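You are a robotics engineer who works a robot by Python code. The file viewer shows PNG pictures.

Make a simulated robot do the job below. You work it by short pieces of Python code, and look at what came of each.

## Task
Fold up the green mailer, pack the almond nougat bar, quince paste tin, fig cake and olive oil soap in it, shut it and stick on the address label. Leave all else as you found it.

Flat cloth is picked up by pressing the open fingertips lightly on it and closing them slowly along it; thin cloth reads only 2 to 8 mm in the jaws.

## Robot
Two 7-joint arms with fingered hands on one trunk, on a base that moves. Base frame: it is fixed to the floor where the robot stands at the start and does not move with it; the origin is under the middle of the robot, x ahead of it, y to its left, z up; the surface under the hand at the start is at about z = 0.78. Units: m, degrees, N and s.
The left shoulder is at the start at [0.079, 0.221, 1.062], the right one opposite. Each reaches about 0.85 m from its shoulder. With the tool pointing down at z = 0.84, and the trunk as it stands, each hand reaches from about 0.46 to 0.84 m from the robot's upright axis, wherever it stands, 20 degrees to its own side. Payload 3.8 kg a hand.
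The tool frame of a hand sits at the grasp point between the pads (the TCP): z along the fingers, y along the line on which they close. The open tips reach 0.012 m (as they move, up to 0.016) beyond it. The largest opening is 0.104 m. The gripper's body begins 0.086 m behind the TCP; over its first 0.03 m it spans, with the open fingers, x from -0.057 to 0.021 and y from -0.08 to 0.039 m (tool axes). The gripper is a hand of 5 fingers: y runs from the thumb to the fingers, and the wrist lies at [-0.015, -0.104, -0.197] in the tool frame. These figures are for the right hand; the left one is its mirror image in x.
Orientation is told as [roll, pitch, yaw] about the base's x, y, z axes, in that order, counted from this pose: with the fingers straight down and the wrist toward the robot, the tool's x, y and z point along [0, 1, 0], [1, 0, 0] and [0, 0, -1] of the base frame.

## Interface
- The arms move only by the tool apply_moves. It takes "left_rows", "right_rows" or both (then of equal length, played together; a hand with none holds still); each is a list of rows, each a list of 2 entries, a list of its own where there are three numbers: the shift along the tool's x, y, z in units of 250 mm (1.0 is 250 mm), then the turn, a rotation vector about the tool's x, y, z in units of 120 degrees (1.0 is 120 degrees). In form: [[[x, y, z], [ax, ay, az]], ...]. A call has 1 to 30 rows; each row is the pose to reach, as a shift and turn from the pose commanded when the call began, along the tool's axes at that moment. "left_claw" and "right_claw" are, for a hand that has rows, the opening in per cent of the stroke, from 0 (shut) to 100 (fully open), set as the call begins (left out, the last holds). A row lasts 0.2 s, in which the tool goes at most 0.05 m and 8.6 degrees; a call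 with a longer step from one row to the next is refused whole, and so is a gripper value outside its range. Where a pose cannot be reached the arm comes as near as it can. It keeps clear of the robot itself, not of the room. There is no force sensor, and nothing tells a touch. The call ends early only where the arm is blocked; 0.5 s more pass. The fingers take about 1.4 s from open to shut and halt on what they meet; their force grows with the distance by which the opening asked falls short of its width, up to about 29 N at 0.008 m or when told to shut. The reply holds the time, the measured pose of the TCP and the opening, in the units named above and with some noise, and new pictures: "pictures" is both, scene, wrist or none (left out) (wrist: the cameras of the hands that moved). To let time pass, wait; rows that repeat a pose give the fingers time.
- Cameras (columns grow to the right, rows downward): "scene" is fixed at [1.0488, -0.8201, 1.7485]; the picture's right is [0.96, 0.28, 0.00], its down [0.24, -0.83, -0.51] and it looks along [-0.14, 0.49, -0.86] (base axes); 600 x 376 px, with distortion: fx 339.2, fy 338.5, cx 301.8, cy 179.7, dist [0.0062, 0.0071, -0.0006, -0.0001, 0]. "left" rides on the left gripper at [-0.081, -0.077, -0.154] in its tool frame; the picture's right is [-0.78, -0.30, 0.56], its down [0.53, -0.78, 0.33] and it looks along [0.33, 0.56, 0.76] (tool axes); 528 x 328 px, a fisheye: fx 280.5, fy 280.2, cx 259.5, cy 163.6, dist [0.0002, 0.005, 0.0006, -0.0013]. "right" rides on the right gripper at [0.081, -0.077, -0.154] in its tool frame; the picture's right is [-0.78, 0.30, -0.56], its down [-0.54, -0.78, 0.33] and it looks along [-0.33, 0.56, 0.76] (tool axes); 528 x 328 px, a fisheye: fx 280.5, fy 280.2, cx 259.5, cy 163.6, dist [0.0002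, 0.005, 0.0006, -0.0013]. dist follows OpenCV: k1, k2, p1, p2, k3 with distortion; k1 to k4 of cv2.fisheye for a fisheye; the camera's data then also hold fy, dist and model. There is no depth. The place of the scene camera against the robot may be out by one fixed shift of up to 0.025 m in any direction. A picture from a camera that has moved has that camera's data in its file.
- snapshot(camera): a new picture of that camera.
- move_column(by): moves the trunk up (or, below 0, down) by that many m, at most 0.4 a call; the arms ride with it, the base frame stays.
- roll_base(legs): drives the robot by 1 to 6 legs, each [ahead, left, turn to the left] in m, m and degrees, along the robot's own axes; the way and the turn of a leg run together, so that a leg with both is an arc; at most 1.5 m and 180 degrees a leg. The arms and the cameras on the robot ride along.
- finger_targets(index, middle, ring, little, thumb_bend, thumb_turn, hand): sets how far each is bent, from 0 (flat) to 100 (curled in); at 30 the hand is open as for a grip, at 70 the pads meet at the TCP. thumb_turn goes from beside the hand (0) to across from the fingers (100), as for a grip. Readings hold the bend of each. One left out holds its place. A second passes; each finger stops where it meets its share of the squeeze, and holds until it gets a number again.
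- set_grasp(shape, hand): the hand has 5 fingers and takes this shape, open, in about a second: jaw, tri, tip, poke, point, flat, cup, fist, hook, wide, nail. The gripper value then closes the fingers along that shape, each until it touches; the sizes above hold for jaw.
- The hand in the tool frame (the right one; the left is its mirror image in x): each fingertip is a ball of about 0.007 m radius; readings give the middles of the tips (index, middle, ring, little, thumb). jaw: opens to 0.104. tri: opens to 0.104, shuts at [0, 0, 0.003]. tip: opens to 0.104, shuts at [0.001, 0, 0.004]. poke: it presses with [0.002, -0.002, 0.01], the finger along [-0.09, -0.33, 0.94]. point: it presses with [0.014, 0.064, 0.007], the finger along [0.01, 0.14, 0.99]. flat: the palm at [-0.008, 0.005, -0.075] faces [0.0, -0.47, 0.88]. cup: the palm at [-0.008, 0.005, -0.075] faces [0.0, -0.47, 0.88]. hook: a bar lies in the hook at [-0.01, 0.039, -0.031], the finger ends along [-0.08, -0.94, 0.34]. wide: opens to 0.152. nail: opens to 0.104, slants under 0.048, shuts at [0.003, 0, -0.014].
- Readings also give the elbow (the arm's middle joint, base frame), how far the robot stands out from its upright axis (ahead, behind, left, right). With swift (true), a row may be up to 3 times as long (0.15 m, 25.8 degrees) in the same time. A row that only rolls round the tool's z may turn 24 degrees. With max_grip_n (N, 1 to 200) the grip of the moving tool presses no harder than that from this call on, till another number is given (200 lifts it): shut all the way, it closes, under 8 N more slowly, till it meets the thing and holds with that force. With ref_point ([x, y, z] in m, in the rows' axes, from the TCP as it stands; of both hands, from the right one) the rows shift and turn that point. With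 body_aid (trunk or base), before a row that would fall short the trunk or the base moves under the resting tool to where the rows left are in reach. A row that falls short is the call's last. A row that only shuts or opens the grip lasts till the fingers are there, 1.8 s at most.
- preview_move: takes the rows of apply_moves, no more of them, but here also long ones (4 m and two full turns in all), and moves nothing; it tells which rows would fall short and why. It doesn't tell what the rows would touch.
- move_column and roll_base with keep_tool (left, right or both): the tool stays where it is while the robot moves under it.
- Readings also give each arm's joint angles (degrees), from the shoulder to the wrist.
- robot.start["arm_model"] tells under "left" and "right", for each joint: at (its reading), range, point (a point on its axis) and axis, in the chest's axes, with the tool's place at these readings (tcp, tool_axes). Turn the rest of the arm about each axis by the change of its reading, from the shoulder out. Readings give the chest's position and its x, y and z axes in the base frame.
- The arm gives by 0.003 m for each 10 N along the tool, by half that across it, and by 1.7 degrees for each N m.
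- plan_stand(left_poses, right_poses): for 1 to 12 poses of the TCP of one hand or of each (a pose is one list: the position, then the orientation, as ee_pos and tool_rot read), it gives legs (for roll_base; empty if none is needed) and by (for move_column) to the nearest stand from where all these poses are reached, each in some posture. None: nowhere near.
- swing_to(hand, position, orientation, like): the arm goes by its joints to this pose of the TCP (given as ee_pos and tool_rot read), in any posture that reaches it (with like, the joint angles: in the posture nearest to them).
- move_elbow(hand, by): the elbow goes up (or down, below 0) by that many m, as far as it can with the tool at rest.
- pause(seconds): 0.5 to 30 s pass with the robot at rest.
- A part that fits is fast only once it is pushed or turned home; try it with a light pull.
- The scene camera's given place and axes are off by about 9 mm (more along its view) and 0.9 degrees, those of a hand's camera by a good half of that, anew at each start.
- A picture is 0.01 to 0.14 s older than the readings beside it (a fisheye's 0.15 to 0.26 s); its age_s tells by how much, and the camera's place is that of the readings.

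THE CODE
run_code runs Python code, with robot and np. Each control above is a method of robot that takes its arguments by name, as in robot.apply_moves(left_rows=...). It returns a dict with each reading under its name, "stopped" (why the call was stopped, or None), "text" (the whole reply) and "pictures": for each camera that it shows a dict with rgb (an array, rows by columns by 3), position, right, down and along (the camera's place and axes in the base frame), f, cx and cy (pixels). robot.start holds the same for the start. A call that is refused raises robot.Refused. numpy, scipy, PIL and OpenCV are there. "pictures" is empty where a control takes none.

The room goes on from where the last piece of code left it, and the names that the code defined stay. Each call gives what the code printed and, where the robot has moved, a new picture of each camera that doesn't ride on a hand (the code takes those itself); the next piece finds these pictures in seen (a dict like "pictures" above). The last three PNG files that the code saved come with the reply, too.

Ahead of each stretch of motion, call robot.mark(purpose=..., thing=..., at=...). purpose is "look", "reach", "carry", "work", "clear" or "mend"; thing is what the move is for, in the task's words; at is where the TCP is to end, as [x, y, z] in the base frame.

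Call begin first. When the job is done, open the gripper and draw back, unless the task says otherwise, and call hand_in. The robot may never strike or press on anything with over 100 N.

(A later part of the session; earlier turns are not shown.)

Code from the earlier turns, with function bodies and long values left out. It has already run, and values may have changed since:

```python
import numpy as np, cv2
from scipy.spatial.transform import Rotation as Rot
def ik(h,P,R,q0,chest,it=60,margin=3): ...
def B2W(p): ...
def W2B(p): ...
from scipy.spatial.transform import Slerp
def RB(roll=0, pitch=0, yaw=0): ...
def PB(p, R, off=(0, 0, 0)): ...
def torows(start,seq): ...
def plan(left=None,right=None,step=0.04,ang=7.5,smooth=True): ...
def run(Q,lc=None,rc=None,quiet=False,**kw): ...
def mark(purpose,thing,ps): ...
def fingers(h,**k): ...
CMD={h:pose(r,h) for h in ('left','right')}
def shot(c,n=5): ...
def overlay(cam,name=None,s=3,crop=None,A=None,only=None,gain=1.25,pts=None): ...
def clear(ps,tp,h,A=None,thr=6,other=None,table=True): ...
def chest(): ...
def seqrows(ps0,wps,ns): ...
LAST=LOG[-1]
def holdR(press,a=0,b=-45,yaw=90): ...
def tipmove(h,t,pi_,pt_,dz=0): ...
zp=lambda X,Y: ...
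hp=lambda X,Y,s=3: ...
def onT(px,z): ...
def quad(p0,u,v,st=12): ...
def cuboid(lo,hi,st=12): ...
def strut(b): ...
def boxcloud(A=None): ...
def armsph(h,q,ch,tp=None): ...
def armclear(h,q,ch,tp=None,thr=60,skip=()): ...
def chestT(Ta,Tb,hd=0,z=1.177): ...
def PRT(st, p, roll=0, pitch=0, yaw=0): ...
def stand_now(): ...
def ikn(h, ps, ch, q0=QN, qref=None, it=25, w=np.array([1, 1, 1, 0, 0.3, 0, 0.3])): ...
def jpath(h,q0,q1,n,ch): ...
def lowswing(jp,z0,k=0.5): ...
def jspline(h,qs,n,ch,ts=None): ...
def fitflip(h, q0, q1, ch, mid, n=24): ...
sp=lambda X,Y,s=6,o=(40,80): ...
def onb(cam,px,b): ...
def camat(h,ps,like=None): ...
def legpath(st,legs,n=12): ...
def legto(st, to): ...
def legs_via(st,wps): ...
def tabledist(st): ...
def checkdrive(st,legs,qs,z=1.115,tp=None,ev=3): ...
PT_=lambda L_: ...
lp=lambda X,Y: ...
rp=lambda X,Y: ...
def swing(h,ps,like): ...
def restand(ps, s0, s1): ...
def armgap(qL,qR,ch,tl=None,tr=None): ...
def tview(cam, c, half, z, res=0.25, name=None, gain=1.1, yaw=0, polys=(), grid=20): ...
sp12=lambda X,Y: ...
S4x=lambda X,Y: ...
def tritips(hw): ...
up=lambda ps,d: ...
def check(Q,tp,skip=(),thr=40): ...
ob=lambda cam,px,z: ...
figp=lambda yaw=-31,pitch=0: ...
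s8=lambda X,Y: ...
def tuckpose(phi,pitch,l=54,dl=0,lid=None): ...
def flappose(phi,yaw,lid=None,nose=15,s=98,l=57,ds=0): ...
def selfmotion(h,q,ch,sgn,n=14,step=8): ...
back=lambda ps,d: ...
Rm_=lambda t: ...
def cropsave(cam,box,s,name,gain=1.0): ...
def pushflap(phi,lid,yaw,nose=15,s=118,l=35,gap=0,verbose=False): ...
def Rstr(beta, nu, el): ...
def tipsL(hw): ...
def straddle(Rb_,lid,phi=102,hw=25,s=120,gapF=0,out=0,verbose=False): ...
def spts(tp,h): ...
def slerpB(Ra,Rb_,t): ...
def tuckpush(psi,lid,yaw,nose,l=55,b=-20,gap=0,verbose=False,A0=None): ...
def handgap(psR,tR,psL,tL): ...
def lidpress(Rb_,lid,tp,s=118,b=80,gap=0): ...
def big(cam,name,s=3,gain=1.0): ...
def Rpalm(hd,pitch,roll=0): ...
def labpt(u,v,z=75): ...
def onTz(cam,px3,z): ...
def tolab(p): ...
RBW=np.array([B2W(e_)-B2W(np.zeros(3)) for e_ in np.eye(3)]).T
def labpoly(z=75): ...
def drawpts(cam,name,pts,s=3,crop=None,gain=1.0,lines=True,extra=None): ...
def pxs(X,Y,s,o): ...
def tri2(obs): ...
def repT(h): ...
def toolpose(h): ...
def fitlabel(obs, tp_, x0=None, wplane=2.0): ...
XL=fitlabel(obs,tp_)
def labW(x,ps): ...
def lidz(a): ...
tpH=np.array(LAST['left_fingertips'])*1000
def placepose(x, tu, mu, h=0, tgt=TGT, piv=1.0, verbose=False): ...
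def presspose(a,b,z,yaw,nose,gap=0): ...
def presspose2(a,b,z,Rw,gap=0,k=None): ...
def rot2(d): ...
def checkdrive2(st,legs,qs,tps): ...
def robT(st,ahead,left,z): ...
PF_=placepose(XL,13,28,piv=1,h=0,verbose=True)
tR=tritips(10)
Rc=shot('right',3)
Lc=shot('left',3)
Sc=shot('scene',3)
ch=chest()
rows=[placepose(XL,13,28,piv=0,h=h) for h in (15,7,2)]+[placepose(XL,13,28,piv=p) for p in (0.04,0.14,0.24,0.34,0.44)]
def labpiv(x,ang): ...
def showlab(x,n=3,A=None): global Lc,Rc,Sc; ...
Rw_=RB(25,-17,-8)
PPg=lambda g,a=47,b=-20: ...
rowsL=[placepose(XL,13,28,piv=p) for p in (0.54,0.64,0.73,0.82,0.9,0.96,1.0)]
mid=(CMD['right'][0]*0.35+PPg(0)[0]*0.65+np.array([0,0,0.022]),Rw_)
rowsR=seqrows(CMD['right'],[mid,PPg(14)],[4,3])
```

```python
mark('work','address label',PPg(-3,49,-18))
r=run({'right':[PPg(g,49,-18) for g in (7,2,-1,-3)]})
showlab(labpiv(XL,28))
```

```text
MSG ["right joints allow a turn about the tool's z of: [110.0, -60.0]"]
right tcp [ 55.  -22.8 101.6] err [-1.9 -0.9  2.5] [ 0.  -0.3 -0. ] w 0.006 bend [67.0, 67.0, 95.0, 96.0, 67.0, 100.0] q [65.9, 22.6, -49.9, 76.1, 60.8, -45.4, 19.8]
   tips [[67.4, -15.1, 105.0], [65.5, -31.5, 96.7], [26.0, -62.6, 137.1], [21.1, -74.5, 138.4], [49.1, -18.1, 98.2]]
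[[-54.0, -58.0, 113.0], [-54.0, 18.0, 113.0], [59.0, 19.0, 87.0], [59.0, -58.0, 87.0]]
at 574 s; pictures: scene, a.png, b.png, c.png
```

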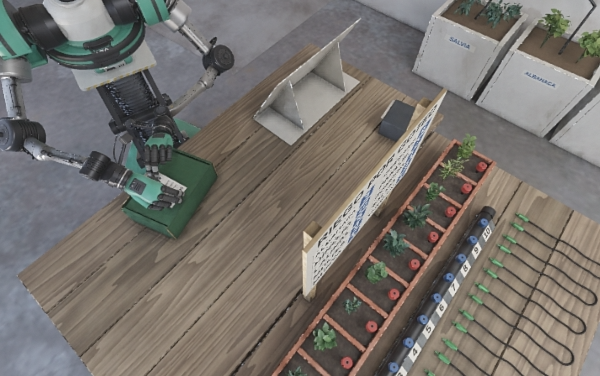

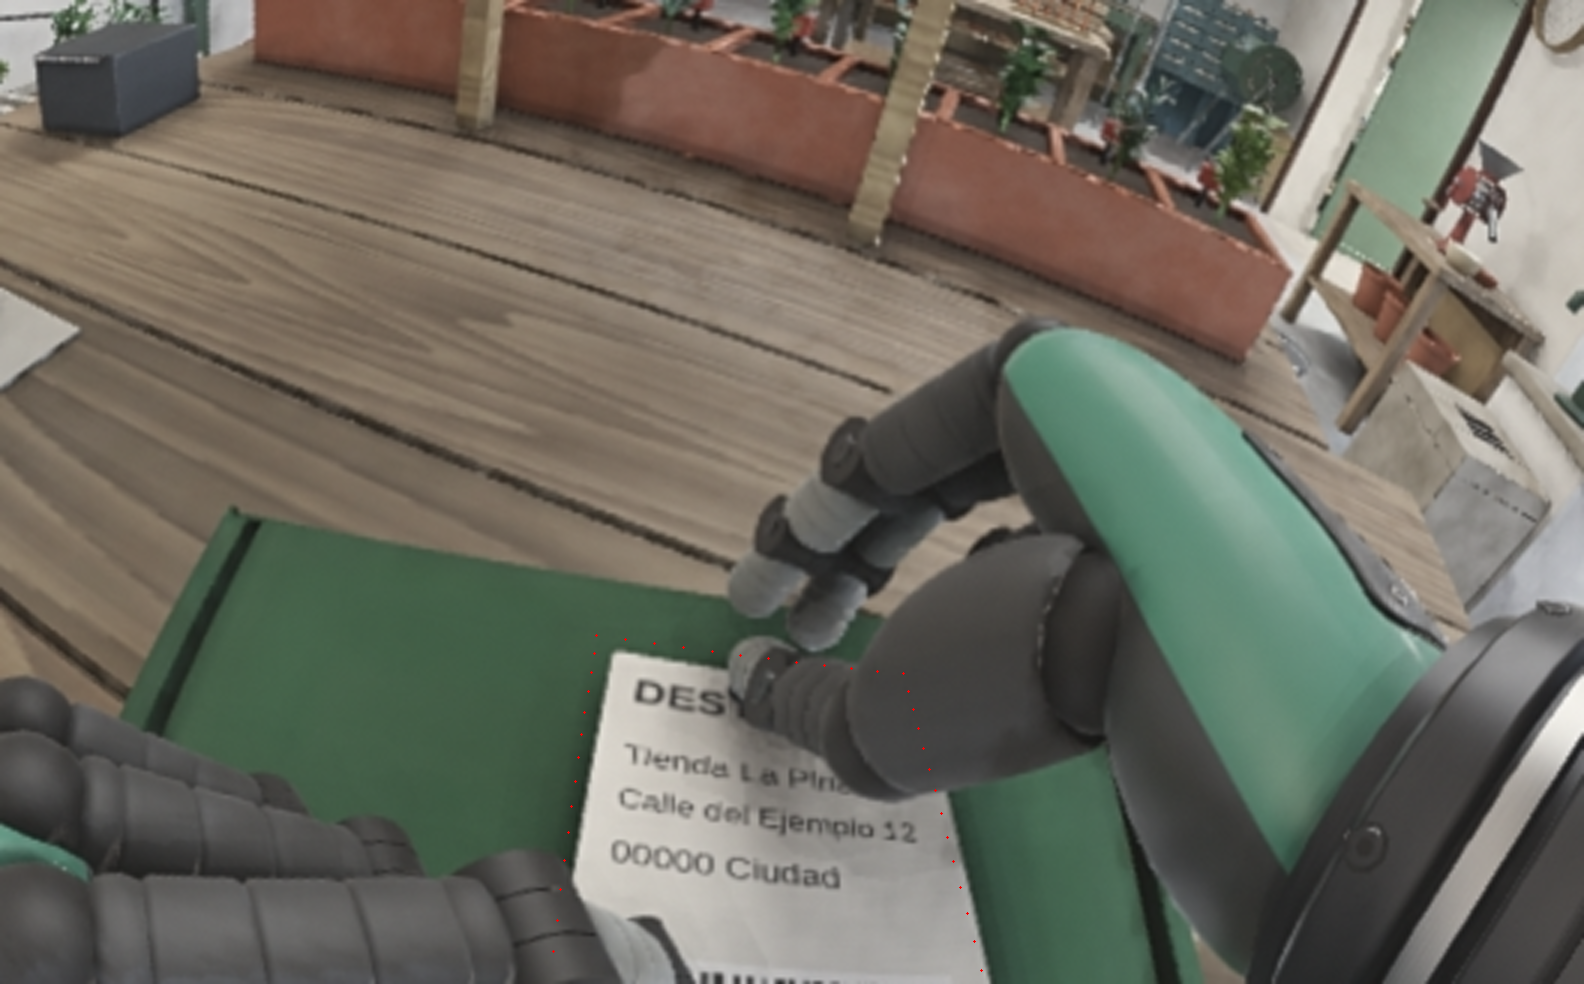

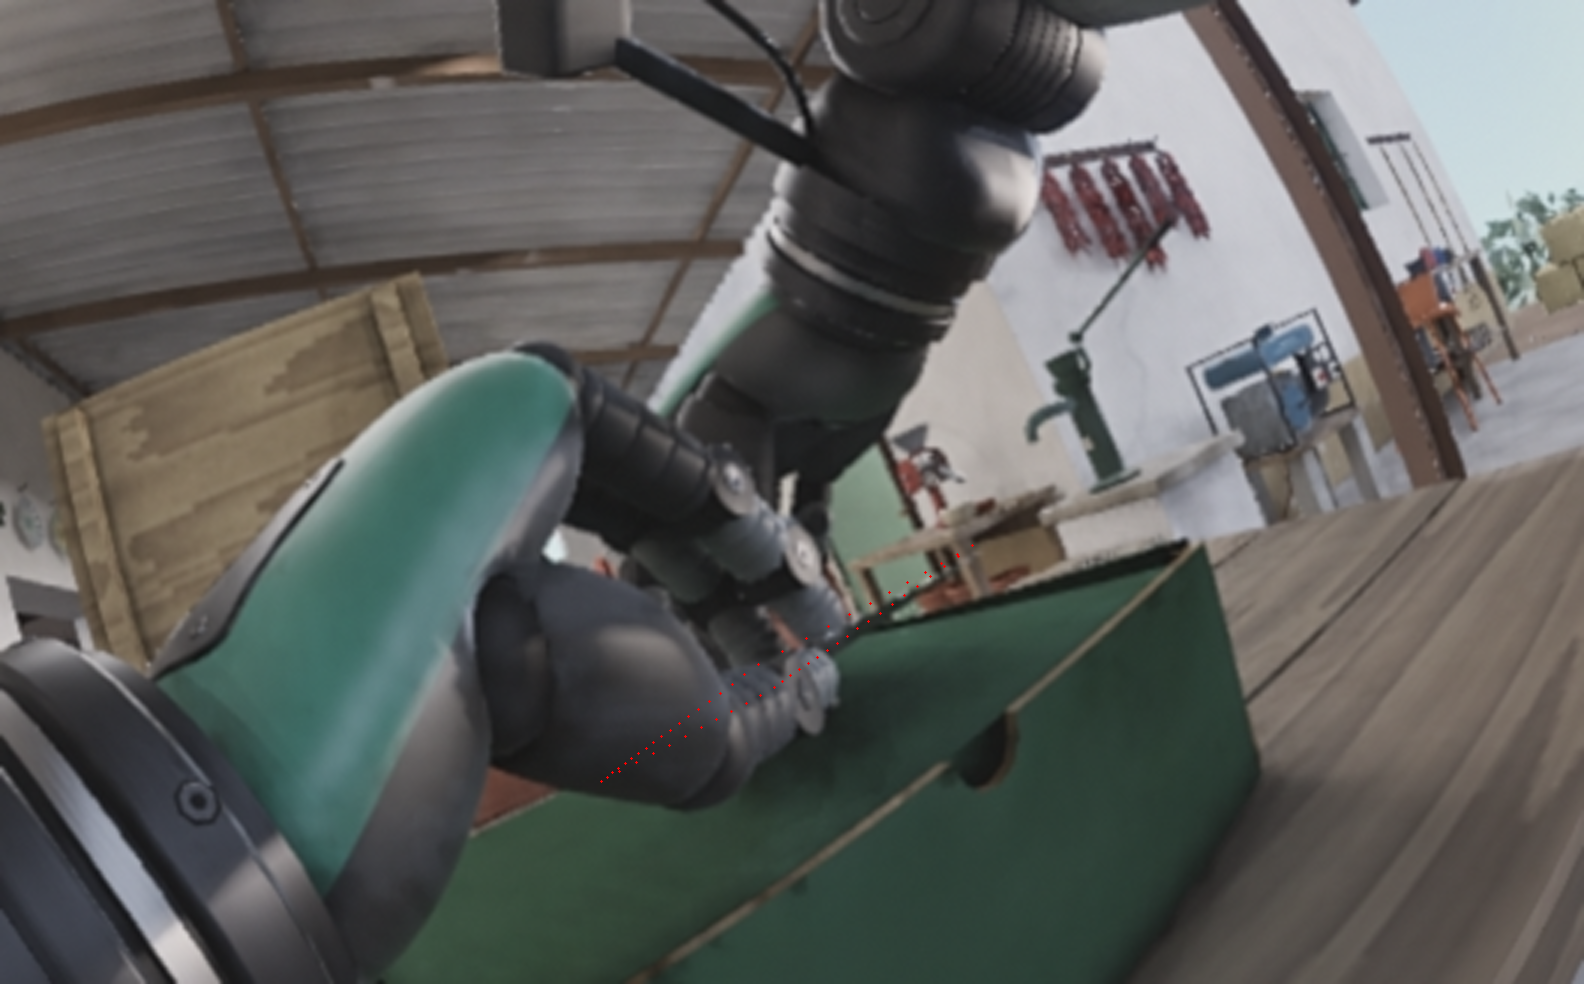

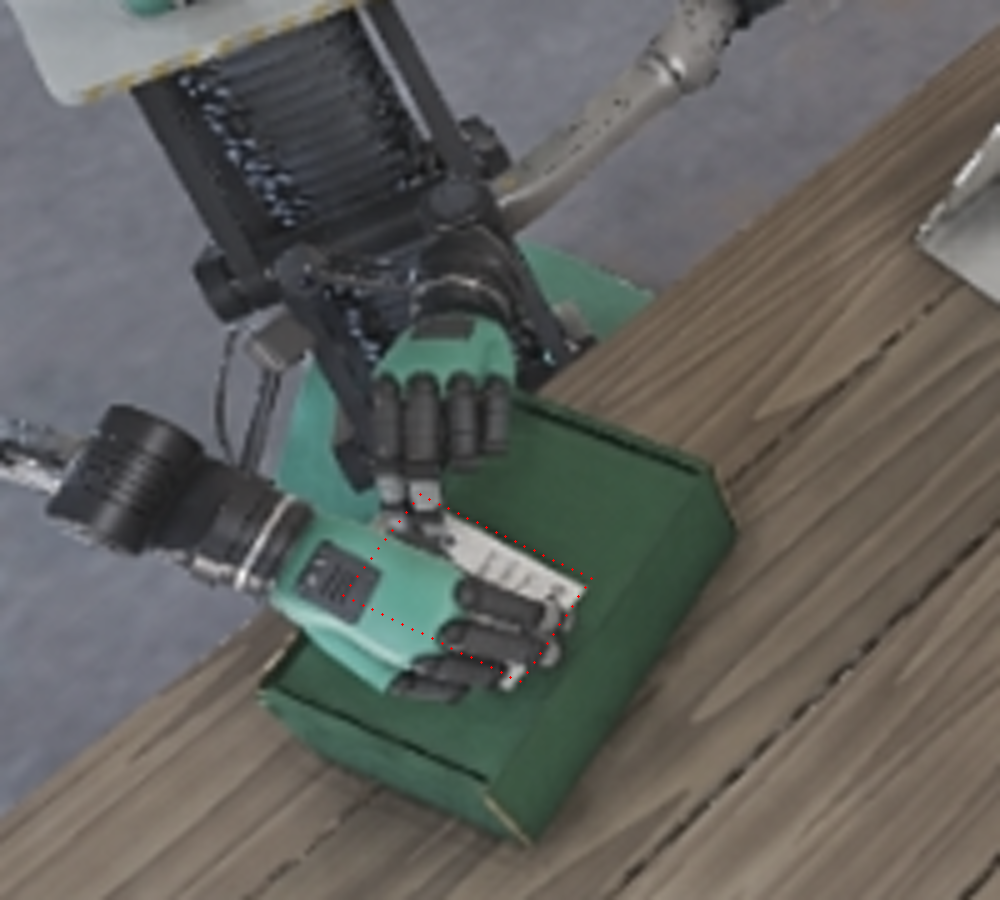

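```python
c0=CMD['left']
off=lambda ps,d:(ps[0]+RBW@np.array(d,float)/1000,ps[1])
rows=[off(c0,d) for d in [(-4,1,-0.5),(-10,3,-1.5),(-17,5,-2),(-25,7,-2),(-35,10,0),(-48,14,4)]]
tO=tpH.copy(); tO[:2,1]+=13
for p in rows: print(clear(p,tO,'left',thr=12),handgap(CMD['right'],tR,p,tO))
print(handgap(CMD['right'],tR,c0,tO))
mark('clear','address label',rows[-1])
fingers('left',index=61,middle=61)
r=run({'left':rows})
showlab(labpiv(XL,28))
```

```text
{'wrist-F': 10, 'wrist-oL': 11} (26, np.str_('t0'), np.str_('m2'))
{} (32, np.str_('t0'), np.str_('m2'))
{} (38, np.str_('t0'), np.str_('m2'))
{} (42, np.str_('wrist'), np.str_('i2'))
{} (45, np.str_('wrist'), np.str_('i2'))
{} (50, np.str_('wrist'), np.str_('i2'))
(23, np.str_('t0'), np.str_('m2'))
left [67.0, 64.0, 100.0, 100.0, 68.0, 100.0] [[-8.7, 12.1, 2.9], [8.4, 15.1, 4.3], [25.0, -4.4, -65.9], [37.4, -6.5, -71.8], [0.4, -8.4, 3.6]]
MSG ["left joints allow a turn about the tool's z of: [210.0, -90.0]"]
left tcp [-91.9  16.4 117.1] err [-0.3 -1.6  1.8] [-0.2  0.   0. ] w 0.0123 bend [61.0, 61.0, 100.0, 100.0, 69.0, 100.0] q [34.5, 31.1, -60.8, 116.5, -55.8, -43.2, 95.1]
   tips [[-88.8, 4.3, 131.3], [-74.6, 12.7, 129.9], [-97.7, 83.2, 140.6], [-90.2, 94.8, 139.5], [-94.8, 18.4, 109.1]]
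[[-102.0, -44.0, 119.0], [-102.0, 33.0, 118.0], [11.0, 32.0, 92.0], [11.0, -44.0, 92.0]]
at 578 s; pictures: scene, a.png, b.png, c.png
```

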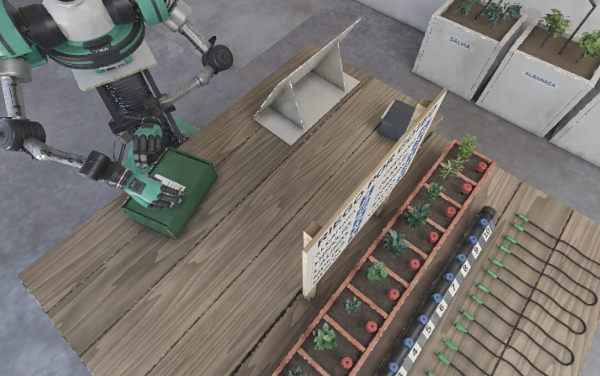

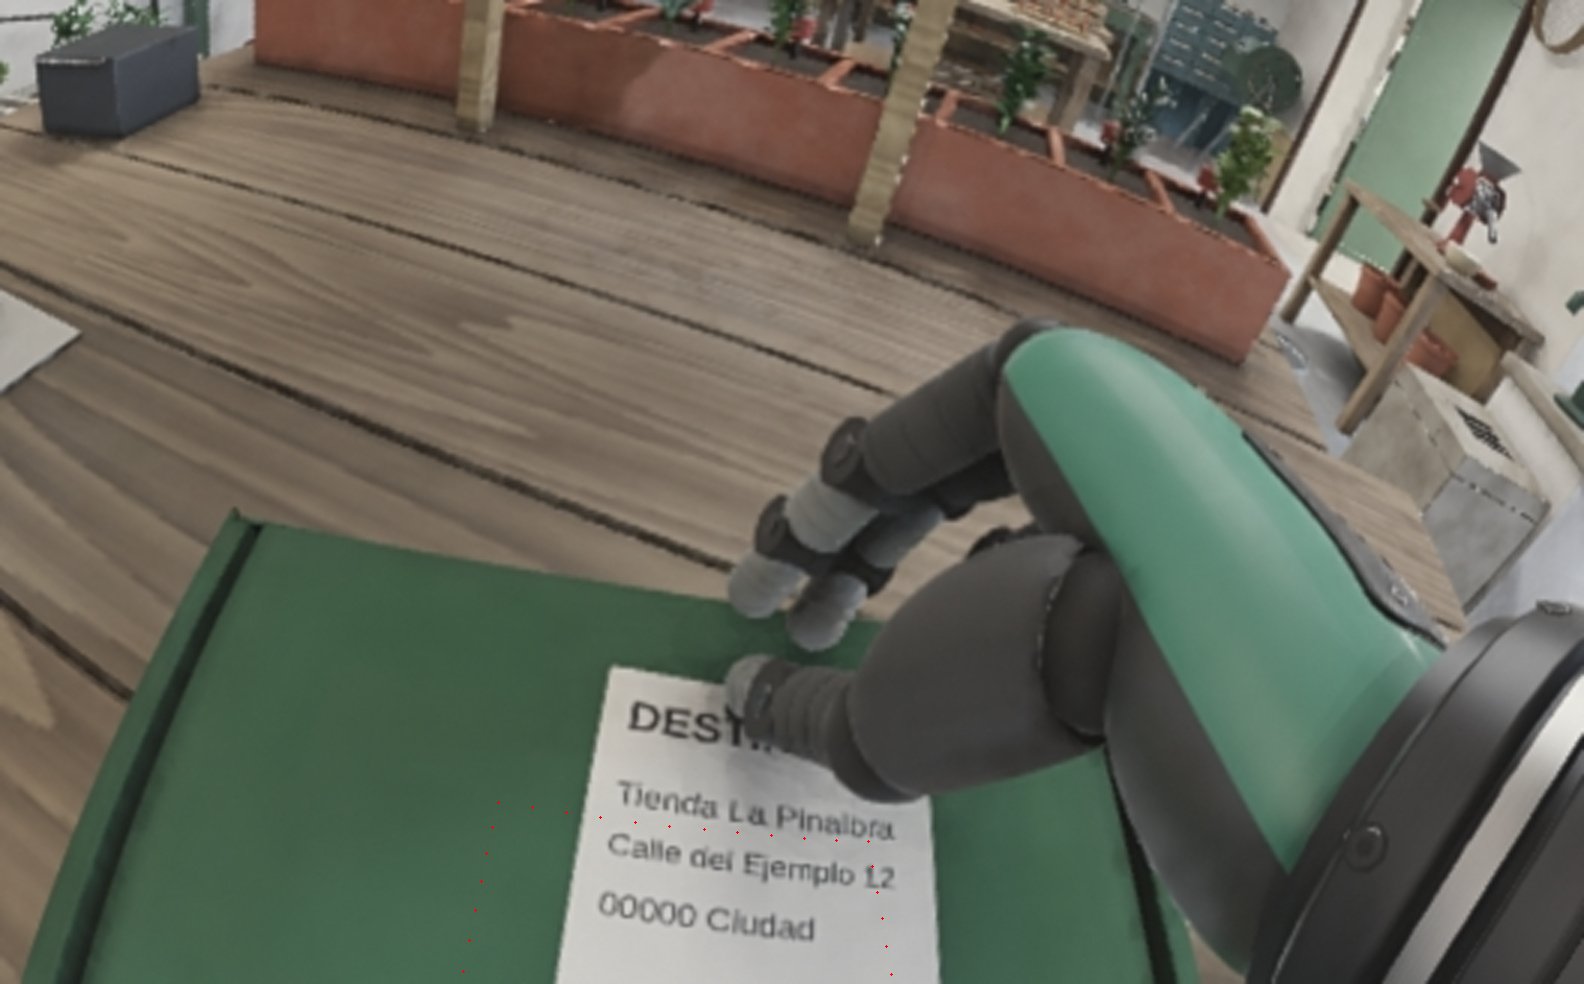

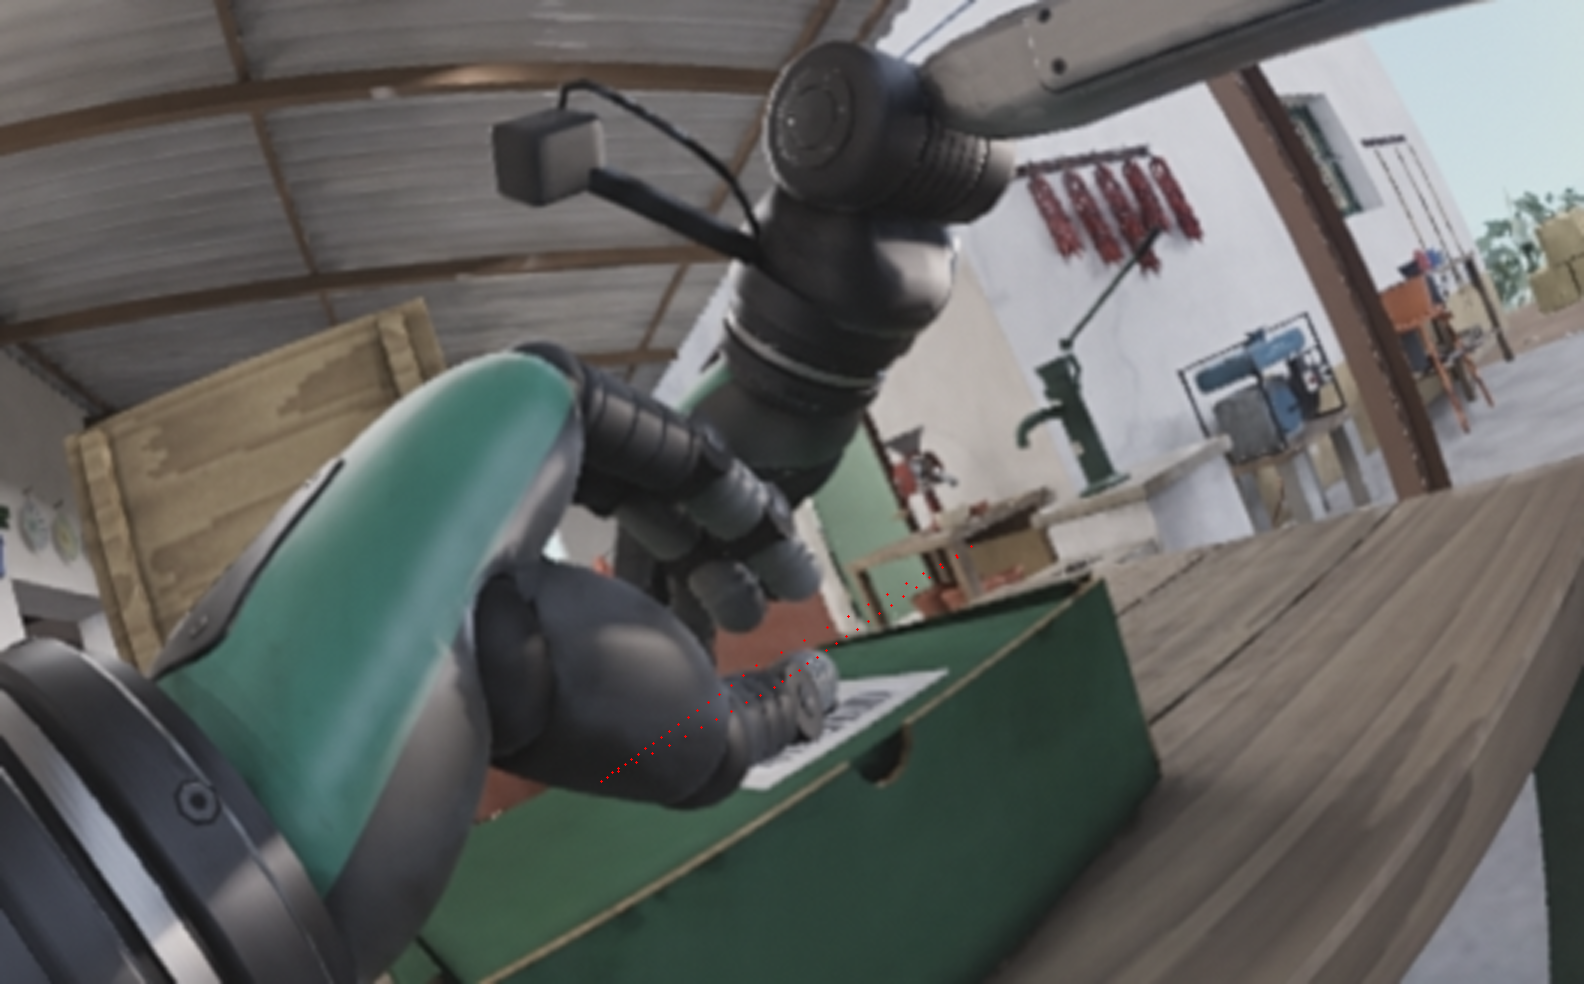

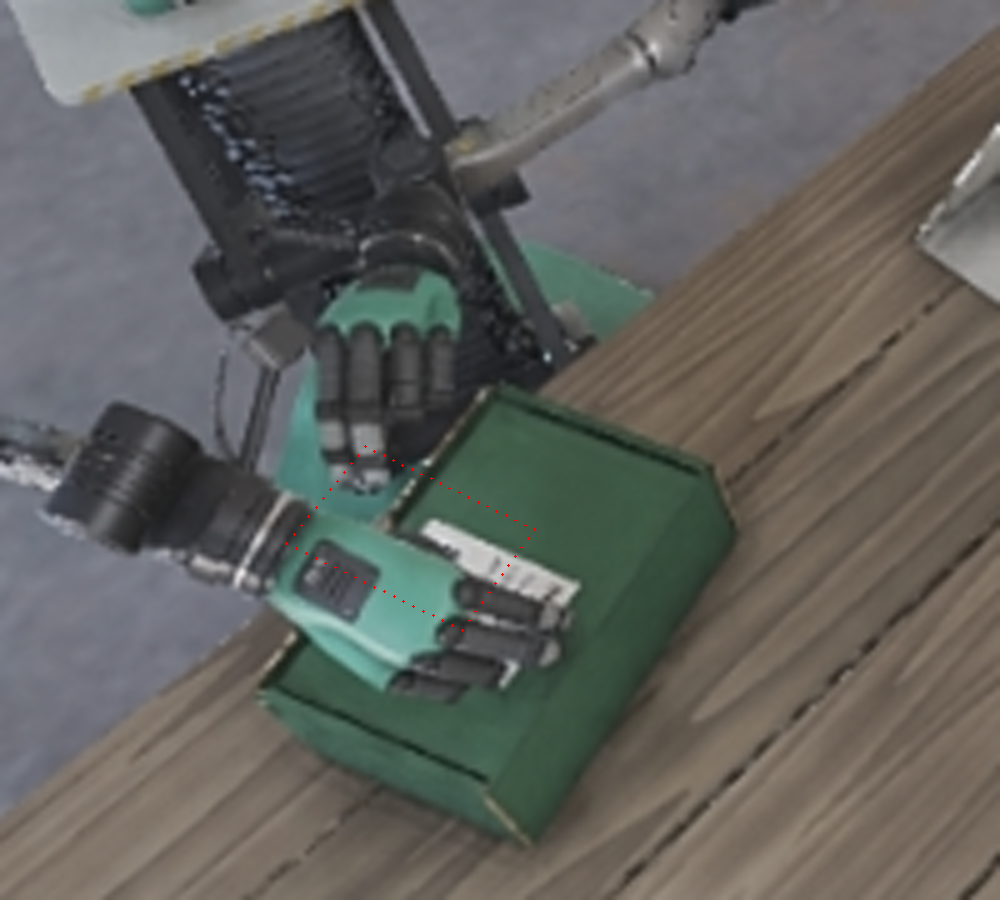

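```python
def onlid(cam,px):
    z=86
    for _ in range(3):
        p=W2B(hp(cam,px,B2W(np.array([0,0,z/1000]))[2]))*1000; z=lidz(p[0])
    return p.round(1)
try:
    for c,n,pts in [(Rc,'R',[(611,667),(556,982),(940,982),(931,797)]),(Lc,'L',[(947,671),(742,788)])]:
        for p in pts: print(n,p,onlid(c,pxs(*p,3,(0,0))))
    for p in [(580,585),(430,520),(503,690)]: print('S',p,onlid(Sc,pxs(*p,5,(70,70))))
except Exception as e: print(e)
print(LAST['right_fingertips'],np.round(W2B(np.array(LAST['right_ee_pos']))*1000,1))
```

```text
unsupported operand type(s) for +: 'dict' and 'float'
[[0.0092, 0.0103, 0.0033], [-0.0093, 0.0105, 0.0039], [-0.025, -0.0074, -0.0561], [-0.0357, -0.0086, -0.0632], [0.0002, -0.0116, 0.0032]] [ 55.9 -23.8 100.9]
at 578 s; pictures: none, as the robot has not moved
```

```python
def onlid(cam,px):
    z=86
    for _ in range(3):
        p=ob(cam,px,z); z=lidz(p[0])
    return p.round(1)
for c,n,pts in [(Rc,'R',[(611,667),(556,982),(940,982),(931,797),(260,524),(83,982),(1104,752),(1173,982)]),(Lc,'L',[(947,671),(742,788)])]:
    for p in pts: print(n,p,onlid(c,hp(*p)))
for p in [(580,585),(430,520),(503,690)]: print('S',p,onlid(Sc,pxs(*p,5,(70,70))))
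```

```text
R (611, 667) [52.1 13.3 86.1]
R (556, 982) [-22.5  17.   84.1]
R (940, 982) [-18.4 -60.3  84.2]
R (931, 797) [ 26.2 -62.7  85.4]
R (260, 524) [ 76.2 111.9  86.7]
R (83, 982) [-46.5 111.2  83.5]
R (1104, 752) [  41.  -114.7   85.8]
R (1173, 982) [ -23.2 -120.2   84.1]
L (947, 671) [-65. -54.  83.]
L (742, 788) [-51.2  19.7  83.4]
S (580, 585) [55.  12.2 86.2]
S (430, 520) [-58.5  16.3  83.2]
S (503, 690) [ 52.3 -65.9  86.1]
at 578 s; pictures: none, as the robot has not moved
```

```python
c0=CMD['left']
Rend=Rot.from_matrix([c0[1],RB(-25,-35,0)]); Rend=Slerp([0,1],Rend)(0.45).as_matrix()
PLend=(B2W(np.array([-110,175,225])/1000),Rend)
QL=plan(left=[off(c0,(-18,45,35)),PLend],step=0.035,ang=6)
tOpen=tritips(59)
for i,p in enumerate(QL['left']):
    t_=tritips(min(59,12+10*(i+1)))
    print(np.round(W2B(p[0])*1000),clear(p,t_,'left',thr=20),handgap(CMD['right'],tR,p,t_))
pv=robot.preview_move(left_rows=torows(CMD['left'],QL['left']));print(pv['text'] if isinstance(pv,dict) else pv)
q=np.array(LAST['left_joint angles'])
for p in QL['left']: q,ep,er=ik('left',p[0],p[1],q,chest(),80)
print(q.round(),armclear('left',q,chest(),tOpen,thr=120))
Rp_=RB(20,-9,-8)
def PR(a,b,g):
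    tb=tR[[0,1,4]]@(RBW.T@Rp_).T; m=(tb[1]+tb[2])/2; m[2]=tb[:,2].min()
    return PB(np.array([a+1.5,b+1.5,lidz(a)+7+g])-m,Rp_)
SP=[(-4,-22),(35,1),(-42,3),(-43,-44),(34,-46)]
for a,b in SP:
    p=PR(a,b,0);print(np.round([W2B(p[0]+p[1]@t/1000)*1000 for t in tR[[0,1,4]]]).tolist(),handgap(p,tR,PLend,tOpen),clear(PR(a,b,-8),tR,'right',thr=10))
```

```text
[-104.   41.  134.] {} (50, np.str_('cam'), np.str_('m1'))
[-110.   64.  151.] {} (47, np.str_('cam'), np.str_('m2'))
[-110.   86.  167.] {} (50, np.str_('cam'), np.str_('i2'))
[-110.  109.  183.] {} (53, np.str_('cam'), np.str_('i3'))
[-110.  131.  198.] {} (68, np.str_('cam'), np.str_('i3'))
[-110.  153.  212.] {} (91, np.str_('cam'), np.str_('i3'))
[-110.  175.  225.] {} (116, np.str_('cam'), np.str_('i3'))
left hand would fall short: row 5, 6, 7 (row 5: joint 4 at its end (1 is at the shoulder); short by 0.008 m and 1.0 degrees; the last pose is in reach with the trunk moved by 0.1 m; with body_aid the robot looks for a place from which the rows are in reach)
left fingertips at the last pose, as now bent (base frame): [[0.422, -0.265, 1.018], [0.433, -0.253, 1.013], [0.394, -0.192, 1.033], [0.398, -0.18, 1.03], [0.408, -0.255, 0.998]]
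[-22. -20. -43. 141. -79. -32.  51.] ({'box': (np.str_('t3'), 89)}, [-668, 392, 92])
[[9.0, -10.0, 98.0], [7.0, -26.0, 92.0], [-12.0, -15.0, 92.0]] (111, np.str_('cam'), np.str_('i3')) {'m2-lid': -1, 'i2-lid': 9, 'i3-lid': -2, 't3-lid': -8, 'm3-lid': -8}
[[48.0, 13.0, 99.0], [46.0, -3.0, 93.0], [27.0, 8.0, 93.0]] (84, np.str_('cam'), np.str_('i3')) {'m2-B': 10, 'm3-B': 10, 'm2-lid': -1, 'i2-lid': 9, 'i3-lid': -2, 't3-lid': -8, 'm3-lid': -8}
[[-29.0, 15.0, 97.0], [-31.0, -1.0, 91.0], [-50.0, 10.0, 91.0]] (101, np.str_('cam'), np.str_('i3')) {'m2-lid': -1, 'i2-lid': 9, 'i3-lid': -2, 't3-lid': -8, 'm3-lid': -8}
[[-30.0, -32.0, 97.0], [-32.0, -48.0, 91.0], [-51.0, -37.0, 91.0]] (143, np.str_('cam'), np.str_('i3')) {'m2-lid': -1, 'i2-lid': 9, 'i3-lid': -2, 't3-lid': -8, 'm3-lid': -8}
[[47.0, -34.0, 99.0], [45.0, -50.0, 93.0], [26.0, -39.0, 93.0]] (131, np.str_('cam'), np.str_('i3')) {'m2-lid': -1, 'i2-lid': 9, 'i3-lid': -2, 't3-lid': -8, 'm3-lid': -8}
at 578 s; pictures: scene
```

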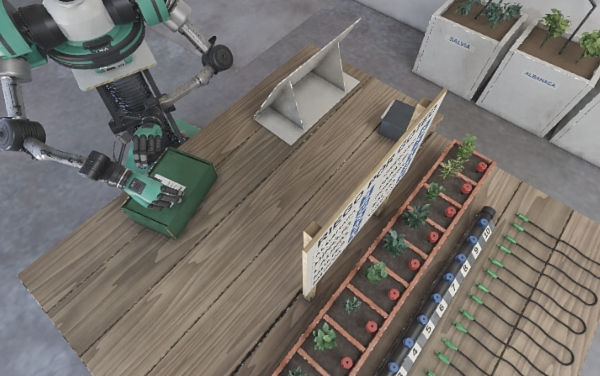

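```python
ch=chest()
for e,k in [((-70,190,200),0),((-60,220,190),0),((-40,230,190),0.1),((-40,250,190),0.2),((-80,160,180),0)]:
    Re=Slerp([0,1],Rot.from_matrix([c0[1],RB(-25,-35,0)]))(k).as_matrix()
    Pe=(B2W(np.array(e)/1000),Re)
    QL=plan(left=[off(c0,(-8,50,35)),Pe],step=0.035,ang=6)
    q=np.array(LAST['left_joint angles']);g=[];cl={}
    for i,p in enumerate(QL['left']):
        q,ep,er=ik('left',p[0],p[1],q,ch,80);t_=tritips(min(59,12+10*(i+1)));g.append(handgap(CMD['right'],tR,p,t_)[0]);cl.update(clear(p,t_,'left',thr=15))
    pv=robot.preview_move(left_rows=torows(CMD['left'],QL['left']))
    print(e,k,q.round(),min(g),cl,armclear('left',q,ch,tOpen,thr=120),[handgap(PR(a,b,0),tR,Pe,tOpen)[0] for a,b in SP],pv['text'].split('\n')[0])
```

```text
(-70, 190, 200) 0 [-11.  33.  -8. 141. -18.  -9.  55.] 47 {} ({'box': (np.str_('t3'), 76)}, [-520, 634, 90]) [120, 90, 114, 155, 136] left hand would fall short: row 5, 6 (row 5: joint 4 at its end (1 is at the shoulder); short by 0.012 m and 0.0 degrees; the last pose is in reach with the trunk moved by 0.05 m; with body_aid the robot looks for a place from which the rows are in reach)
(-60, 220, 190) 0 [-19.  35.   1. 141.  -9.  -2.  51.] 47 {} ({'box': (np.str_('t3'), 102)}, [-544, 654, 108]) [152, 121, 145, 187, 168] left hand would fall short: row 5, 6, 7 (row 5: joint 4 at its end (1 is at the shoulder); short by 0.005 m and 0.0 degrees; the last pose is in reach with the trunk moved by 0.05 m; with body_aid the robot looks for a place from which the rows are in reach)
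(-40, 230, 190) 0.1 [-19.  30.   3. 141.  11.  -6.  31.] 48 {} ({'box': (np.str_('t3'), 110)}, [-554, 636, 95]) [172, 137, 169, 209, 183] left hand would fall short: row 5, 6, 7 (row 5: joint 4 at its end (1 is at the shoulder); short by 0.012 m and 0.0 degrees; the last pose is in reach with the trunk moved by 0.05 m; with body_aid the robot looks for a place from which the rows are in reach)
(-40, 250, 190) 0.2 [-22.  22.   6. 141.  42.  -5.  -4.] 47 {} ({}, [-588, 609, 86]) [194, 160, 190, 231, 206] left hand would fall short: row 5, 6, 7, 8 (row 5: joint 4 at its end (1 is at the shoulder); short by 0.008 m and 1.0 degrees; the last pose is in reach with the trunk moved by 0.05 m; with body_aid the robot looks for a place from which the rows are in reach)
(-80, 160, 180) 0 [  5.  52. -31. 141. -54. -32.  97.] 47 {} ({'box': (np.str_('t3'), 51)}, [-433, 671, 135]) [91, 64, 88, 126, 109] every row is in reach
at 578 s; pictures: scene
```

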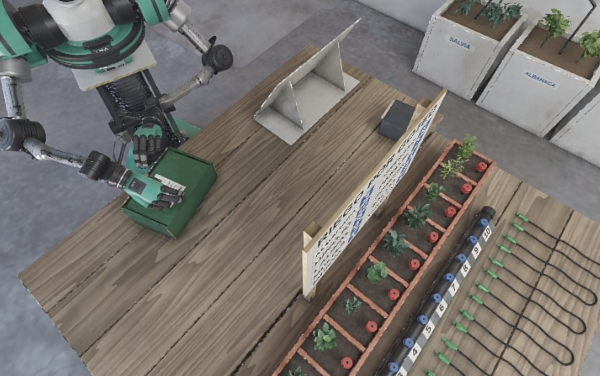

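```python
best=[]
for e,o in [((-40,190,200),(-15,-35,-40)),((-20,200,200),(-15,-35,-45)),((-50,180,190),(-10,-30,-50)),((-60,170,190),(-10,-35,-55)),((-30,200,190),(-10,-25,-50))]:
    Pe=PB(e,RB(*o))
    QL=plan(left=[(off(c0,(-4,55,32))[0],Slerp([0,1],Rot.from_matrix([c0[1],Pe[1]]))(0.2).as_matrix()),Pe],step=0.035,ang=6.5)
    q=np.array(LAST['left_joint angles']);g=[];cl={}
    for i,p in enumerate(QL['left']):
        q,ep,er=ik('left',p[0],p[1],q,ch,80);t_=tritips(min(59,12+10*(i+1)));g.append(handgap(CMD['right'],tR,p,t_)[0]);cl.update(clear(p,t_,'left',thr=15))
    pv=robot.preview_move(left_rows=torows(CMD['left'],QL['left']))
    print(e,o,len(g),q.round(),min(g),cl,armclear('left',q,ch,tOpen,thr=120),[handgap(PR(a,b,0),tR,Pe,tOpen)[0] for a,b in SP],pv['text'].split('\n')[0][:80])
    best.append(QL)
```

```text
(-40, 190, 200) (-15, -35, -40) 6 [ 20.   3.  -9. 141.   3. -81.  19.] 50 {} ({'box': (np.str_('t3'), 97)}, [-436, 450, 45]) [141, 101, 148, 182, 144] left hand would fall short: row 4, 5, 6 (row 4: joint 4 at its end (1 is at the 
(-20, 200, 200) (-15, -35, -45) 7 [ 17.  21.  -3. 141.  23. -72.  25.] 49 {} ({'box': (np.str_('t3'), 114)}, [-419, 542, 60]) [156, 115, 166, 198, 157] left hand would fall short: row 5, 6, 7 (row 5: joint 4 at its end (1 is at the 
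(-50, 180, 190) (-10, -30, -50) 6 [ 25.  31. -14. 141.  25. -77.  32.] 49 {} ({'box': (np.str_('t3'), 101)}, [-377, 572, 90]) [118, 81, 124, 158, 123] left hand would fall short: row 5, 6 (row 5: joint 4 at its end (1 is at the sho
(-60, 170, 190) (-10, -35, -55) 6 [ 21.  34. -13. 141.  28. -65.  30.] 49 {} ({'box': (np.str_('t3'), 88)}, [-392, 592, 92]) [101, 65, 107, 140, 109] left hand would fall short: row 5, 6 (row 5: joint 4 at its end (1 is at the sho
(-30, 200, 190) (-10, -25, -50) 7 [ 25.  38.  -8. 141.  35. -78.  33.] 48 {} ({'box': (np.str_('m3'), 119)}, [-372, 603, 110]) [144, 106, 151, 185, 147] left hand would fall short: row 5, 6, 7 (row 5: joint 4 at its end (1 is at the
at 578 s; pictures: scene
```

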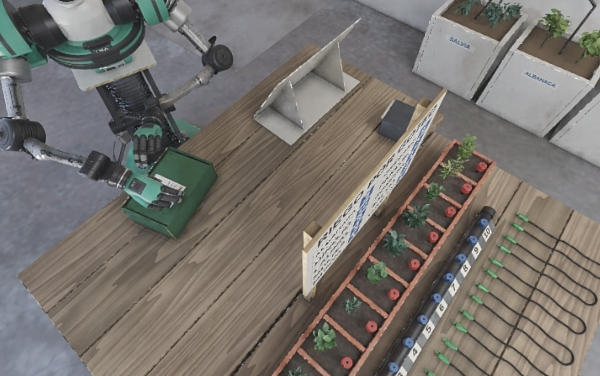

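```python
Pe=(B2W(np.array([-80,150,178])/1000),c0[1])
QL=plan(left=[off(c0,(-4,50,30)),Pe],step=0.032,ang=6)
for i,p in enumerate(QL['left']):
    t_=tritips(min(59,12+10*(i+1)));print(clear(p,t_,'left',thr=20),handgap(CMD['right'],tR,p,t_))
print([handgap(PR(a,b,0),tR,Pe,tOpen)[0] for a,b in SP])
pv=robot.preview_move(left_rows=torows(CMD['left'],QL['left']));print(pv['text'].split('\n')[0]);assert 'every row' in pv['text']
mark('clear','address label',Pe)
r=run(QL,lc=100)
a,b=SP[0]
mark('work','address label',PR(a,b,-8))
rows=seqrows(CMD['right'],[PR(28,-22,10),PR(a,b,7)],[1,2])+[PR(a,b,g) for g in (0,-5,-8)]
r=run({'right':rows})
print(r['right_fingertips'])
Rc=shot('right',3);Lc=shot('left',3);Sc=shot('scene',3)
overlay(Rc,'a.png',only=['lid']);overlay(Lc,'b.png',only=['lid']);overlay(Sc,'c.png',6,(90,110,250,250),only=['lid'])
```

```text
{} (50, np.str_('cam'), np.str_('m1'))
{} (50, np.str_('cam'), np.str_('m2'))
{} (57, np.str_('cam'), np.str_('i3'))
{} (64, np.str_('cam'), np.str_('i3'))
{} (83, np.str_('cam'), np.str_('i3'))
[82, 55, 81, 118, 100]
every row is in reach
MSG ["left joints allow a turn about the tool's z of: [300.0, -10.0]"]
left tcp [-81.7 151.  176.6] err [-1.7  1.  -1.4] [-0.2  0.  -0.1] w 0.1038 bend [30.0, 30.0, 95.0, 96.0, 30.0, 97.0] q [25.5, 62.4, -50.7, 143.3, -49.9, -45.8, 102.9]
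   tips [[-66.5, 124.7, 226.3], [-51.3, 132.0, 223.8], [-84.8, 210.9, 193.1], [-77.4, 221.1, 193.2], [-104.1, 170.2, 124.5]]
Traceback (most recent call last):
  File "code336", line 12, in <module>
    r=run({'right':rows})
  File "code15", line 53, in run
    r=robot.apply_moves(**a,**kw);note_state(r)
Refused: row 1 steps farther than a row can; nothing moved
at 580 s; pictures: scene
```

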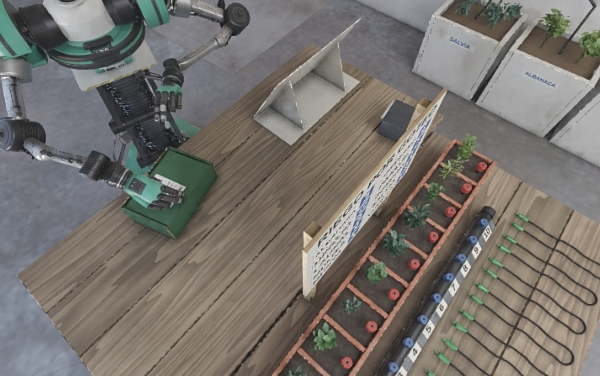

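```python
a,b=SP[0]
mark('work','address label',PR(a,b,-8))
mid=(PR(32,-22,11)[0],Slerp([0,1],Rot.from_matrix([CMD['right'][1],Rp_]))(0.5).as_matrix())
rows=seqrows(CMD['right'],[mid,PR(a,b,7)],[1,2])+[PR(a,b,g) for g in (0,-5,-8)]
r=run({'right':rows})
print(r['right_fingertips'])
Rc=shot('right',3);Lc=shot('left',3);Sc=shot('scene',3)
overlay(Rc,'a.png',only=['lid']);overlay(Lc,'b.png',only=['lid']);overlay(Sc,'c.png',6,(90,110,250,250),only=['lid'])
```

```text
MSG ["right joints allow a turn about the tool's z of: [130.0, -80.0]"]
right tcp [ -4.4 -19.7  96.6] err [-1.6 -1.8  7.4] [-0.2 -0.4  0. ] w 0.0064 bend [67.0, 67.0, 95.0, 96.0, 67.0, 100.0] q [65.1, 30.2, -50.6, 87.8, 60.8, -56.1, 22.5]
   tips [[7.4, -11.9, 98.9], [5.5, -27.9, 92.5], [-26.6, -58.8, 139.7], [-30.6, -70.7, 142.4], [-15.0, -16.5, 92.9]]
[[0.0092, 0.0103, 0.0033], [-0.0081, 0.0105, 0.0039], [-0.025, -0.0074, -0.0561], [-0.0357, -0.0086, -0.0632], [0.0, -0.0115, 0.0027]]
at 581 s; pictures: scene, a.png, b.png, c.png
```

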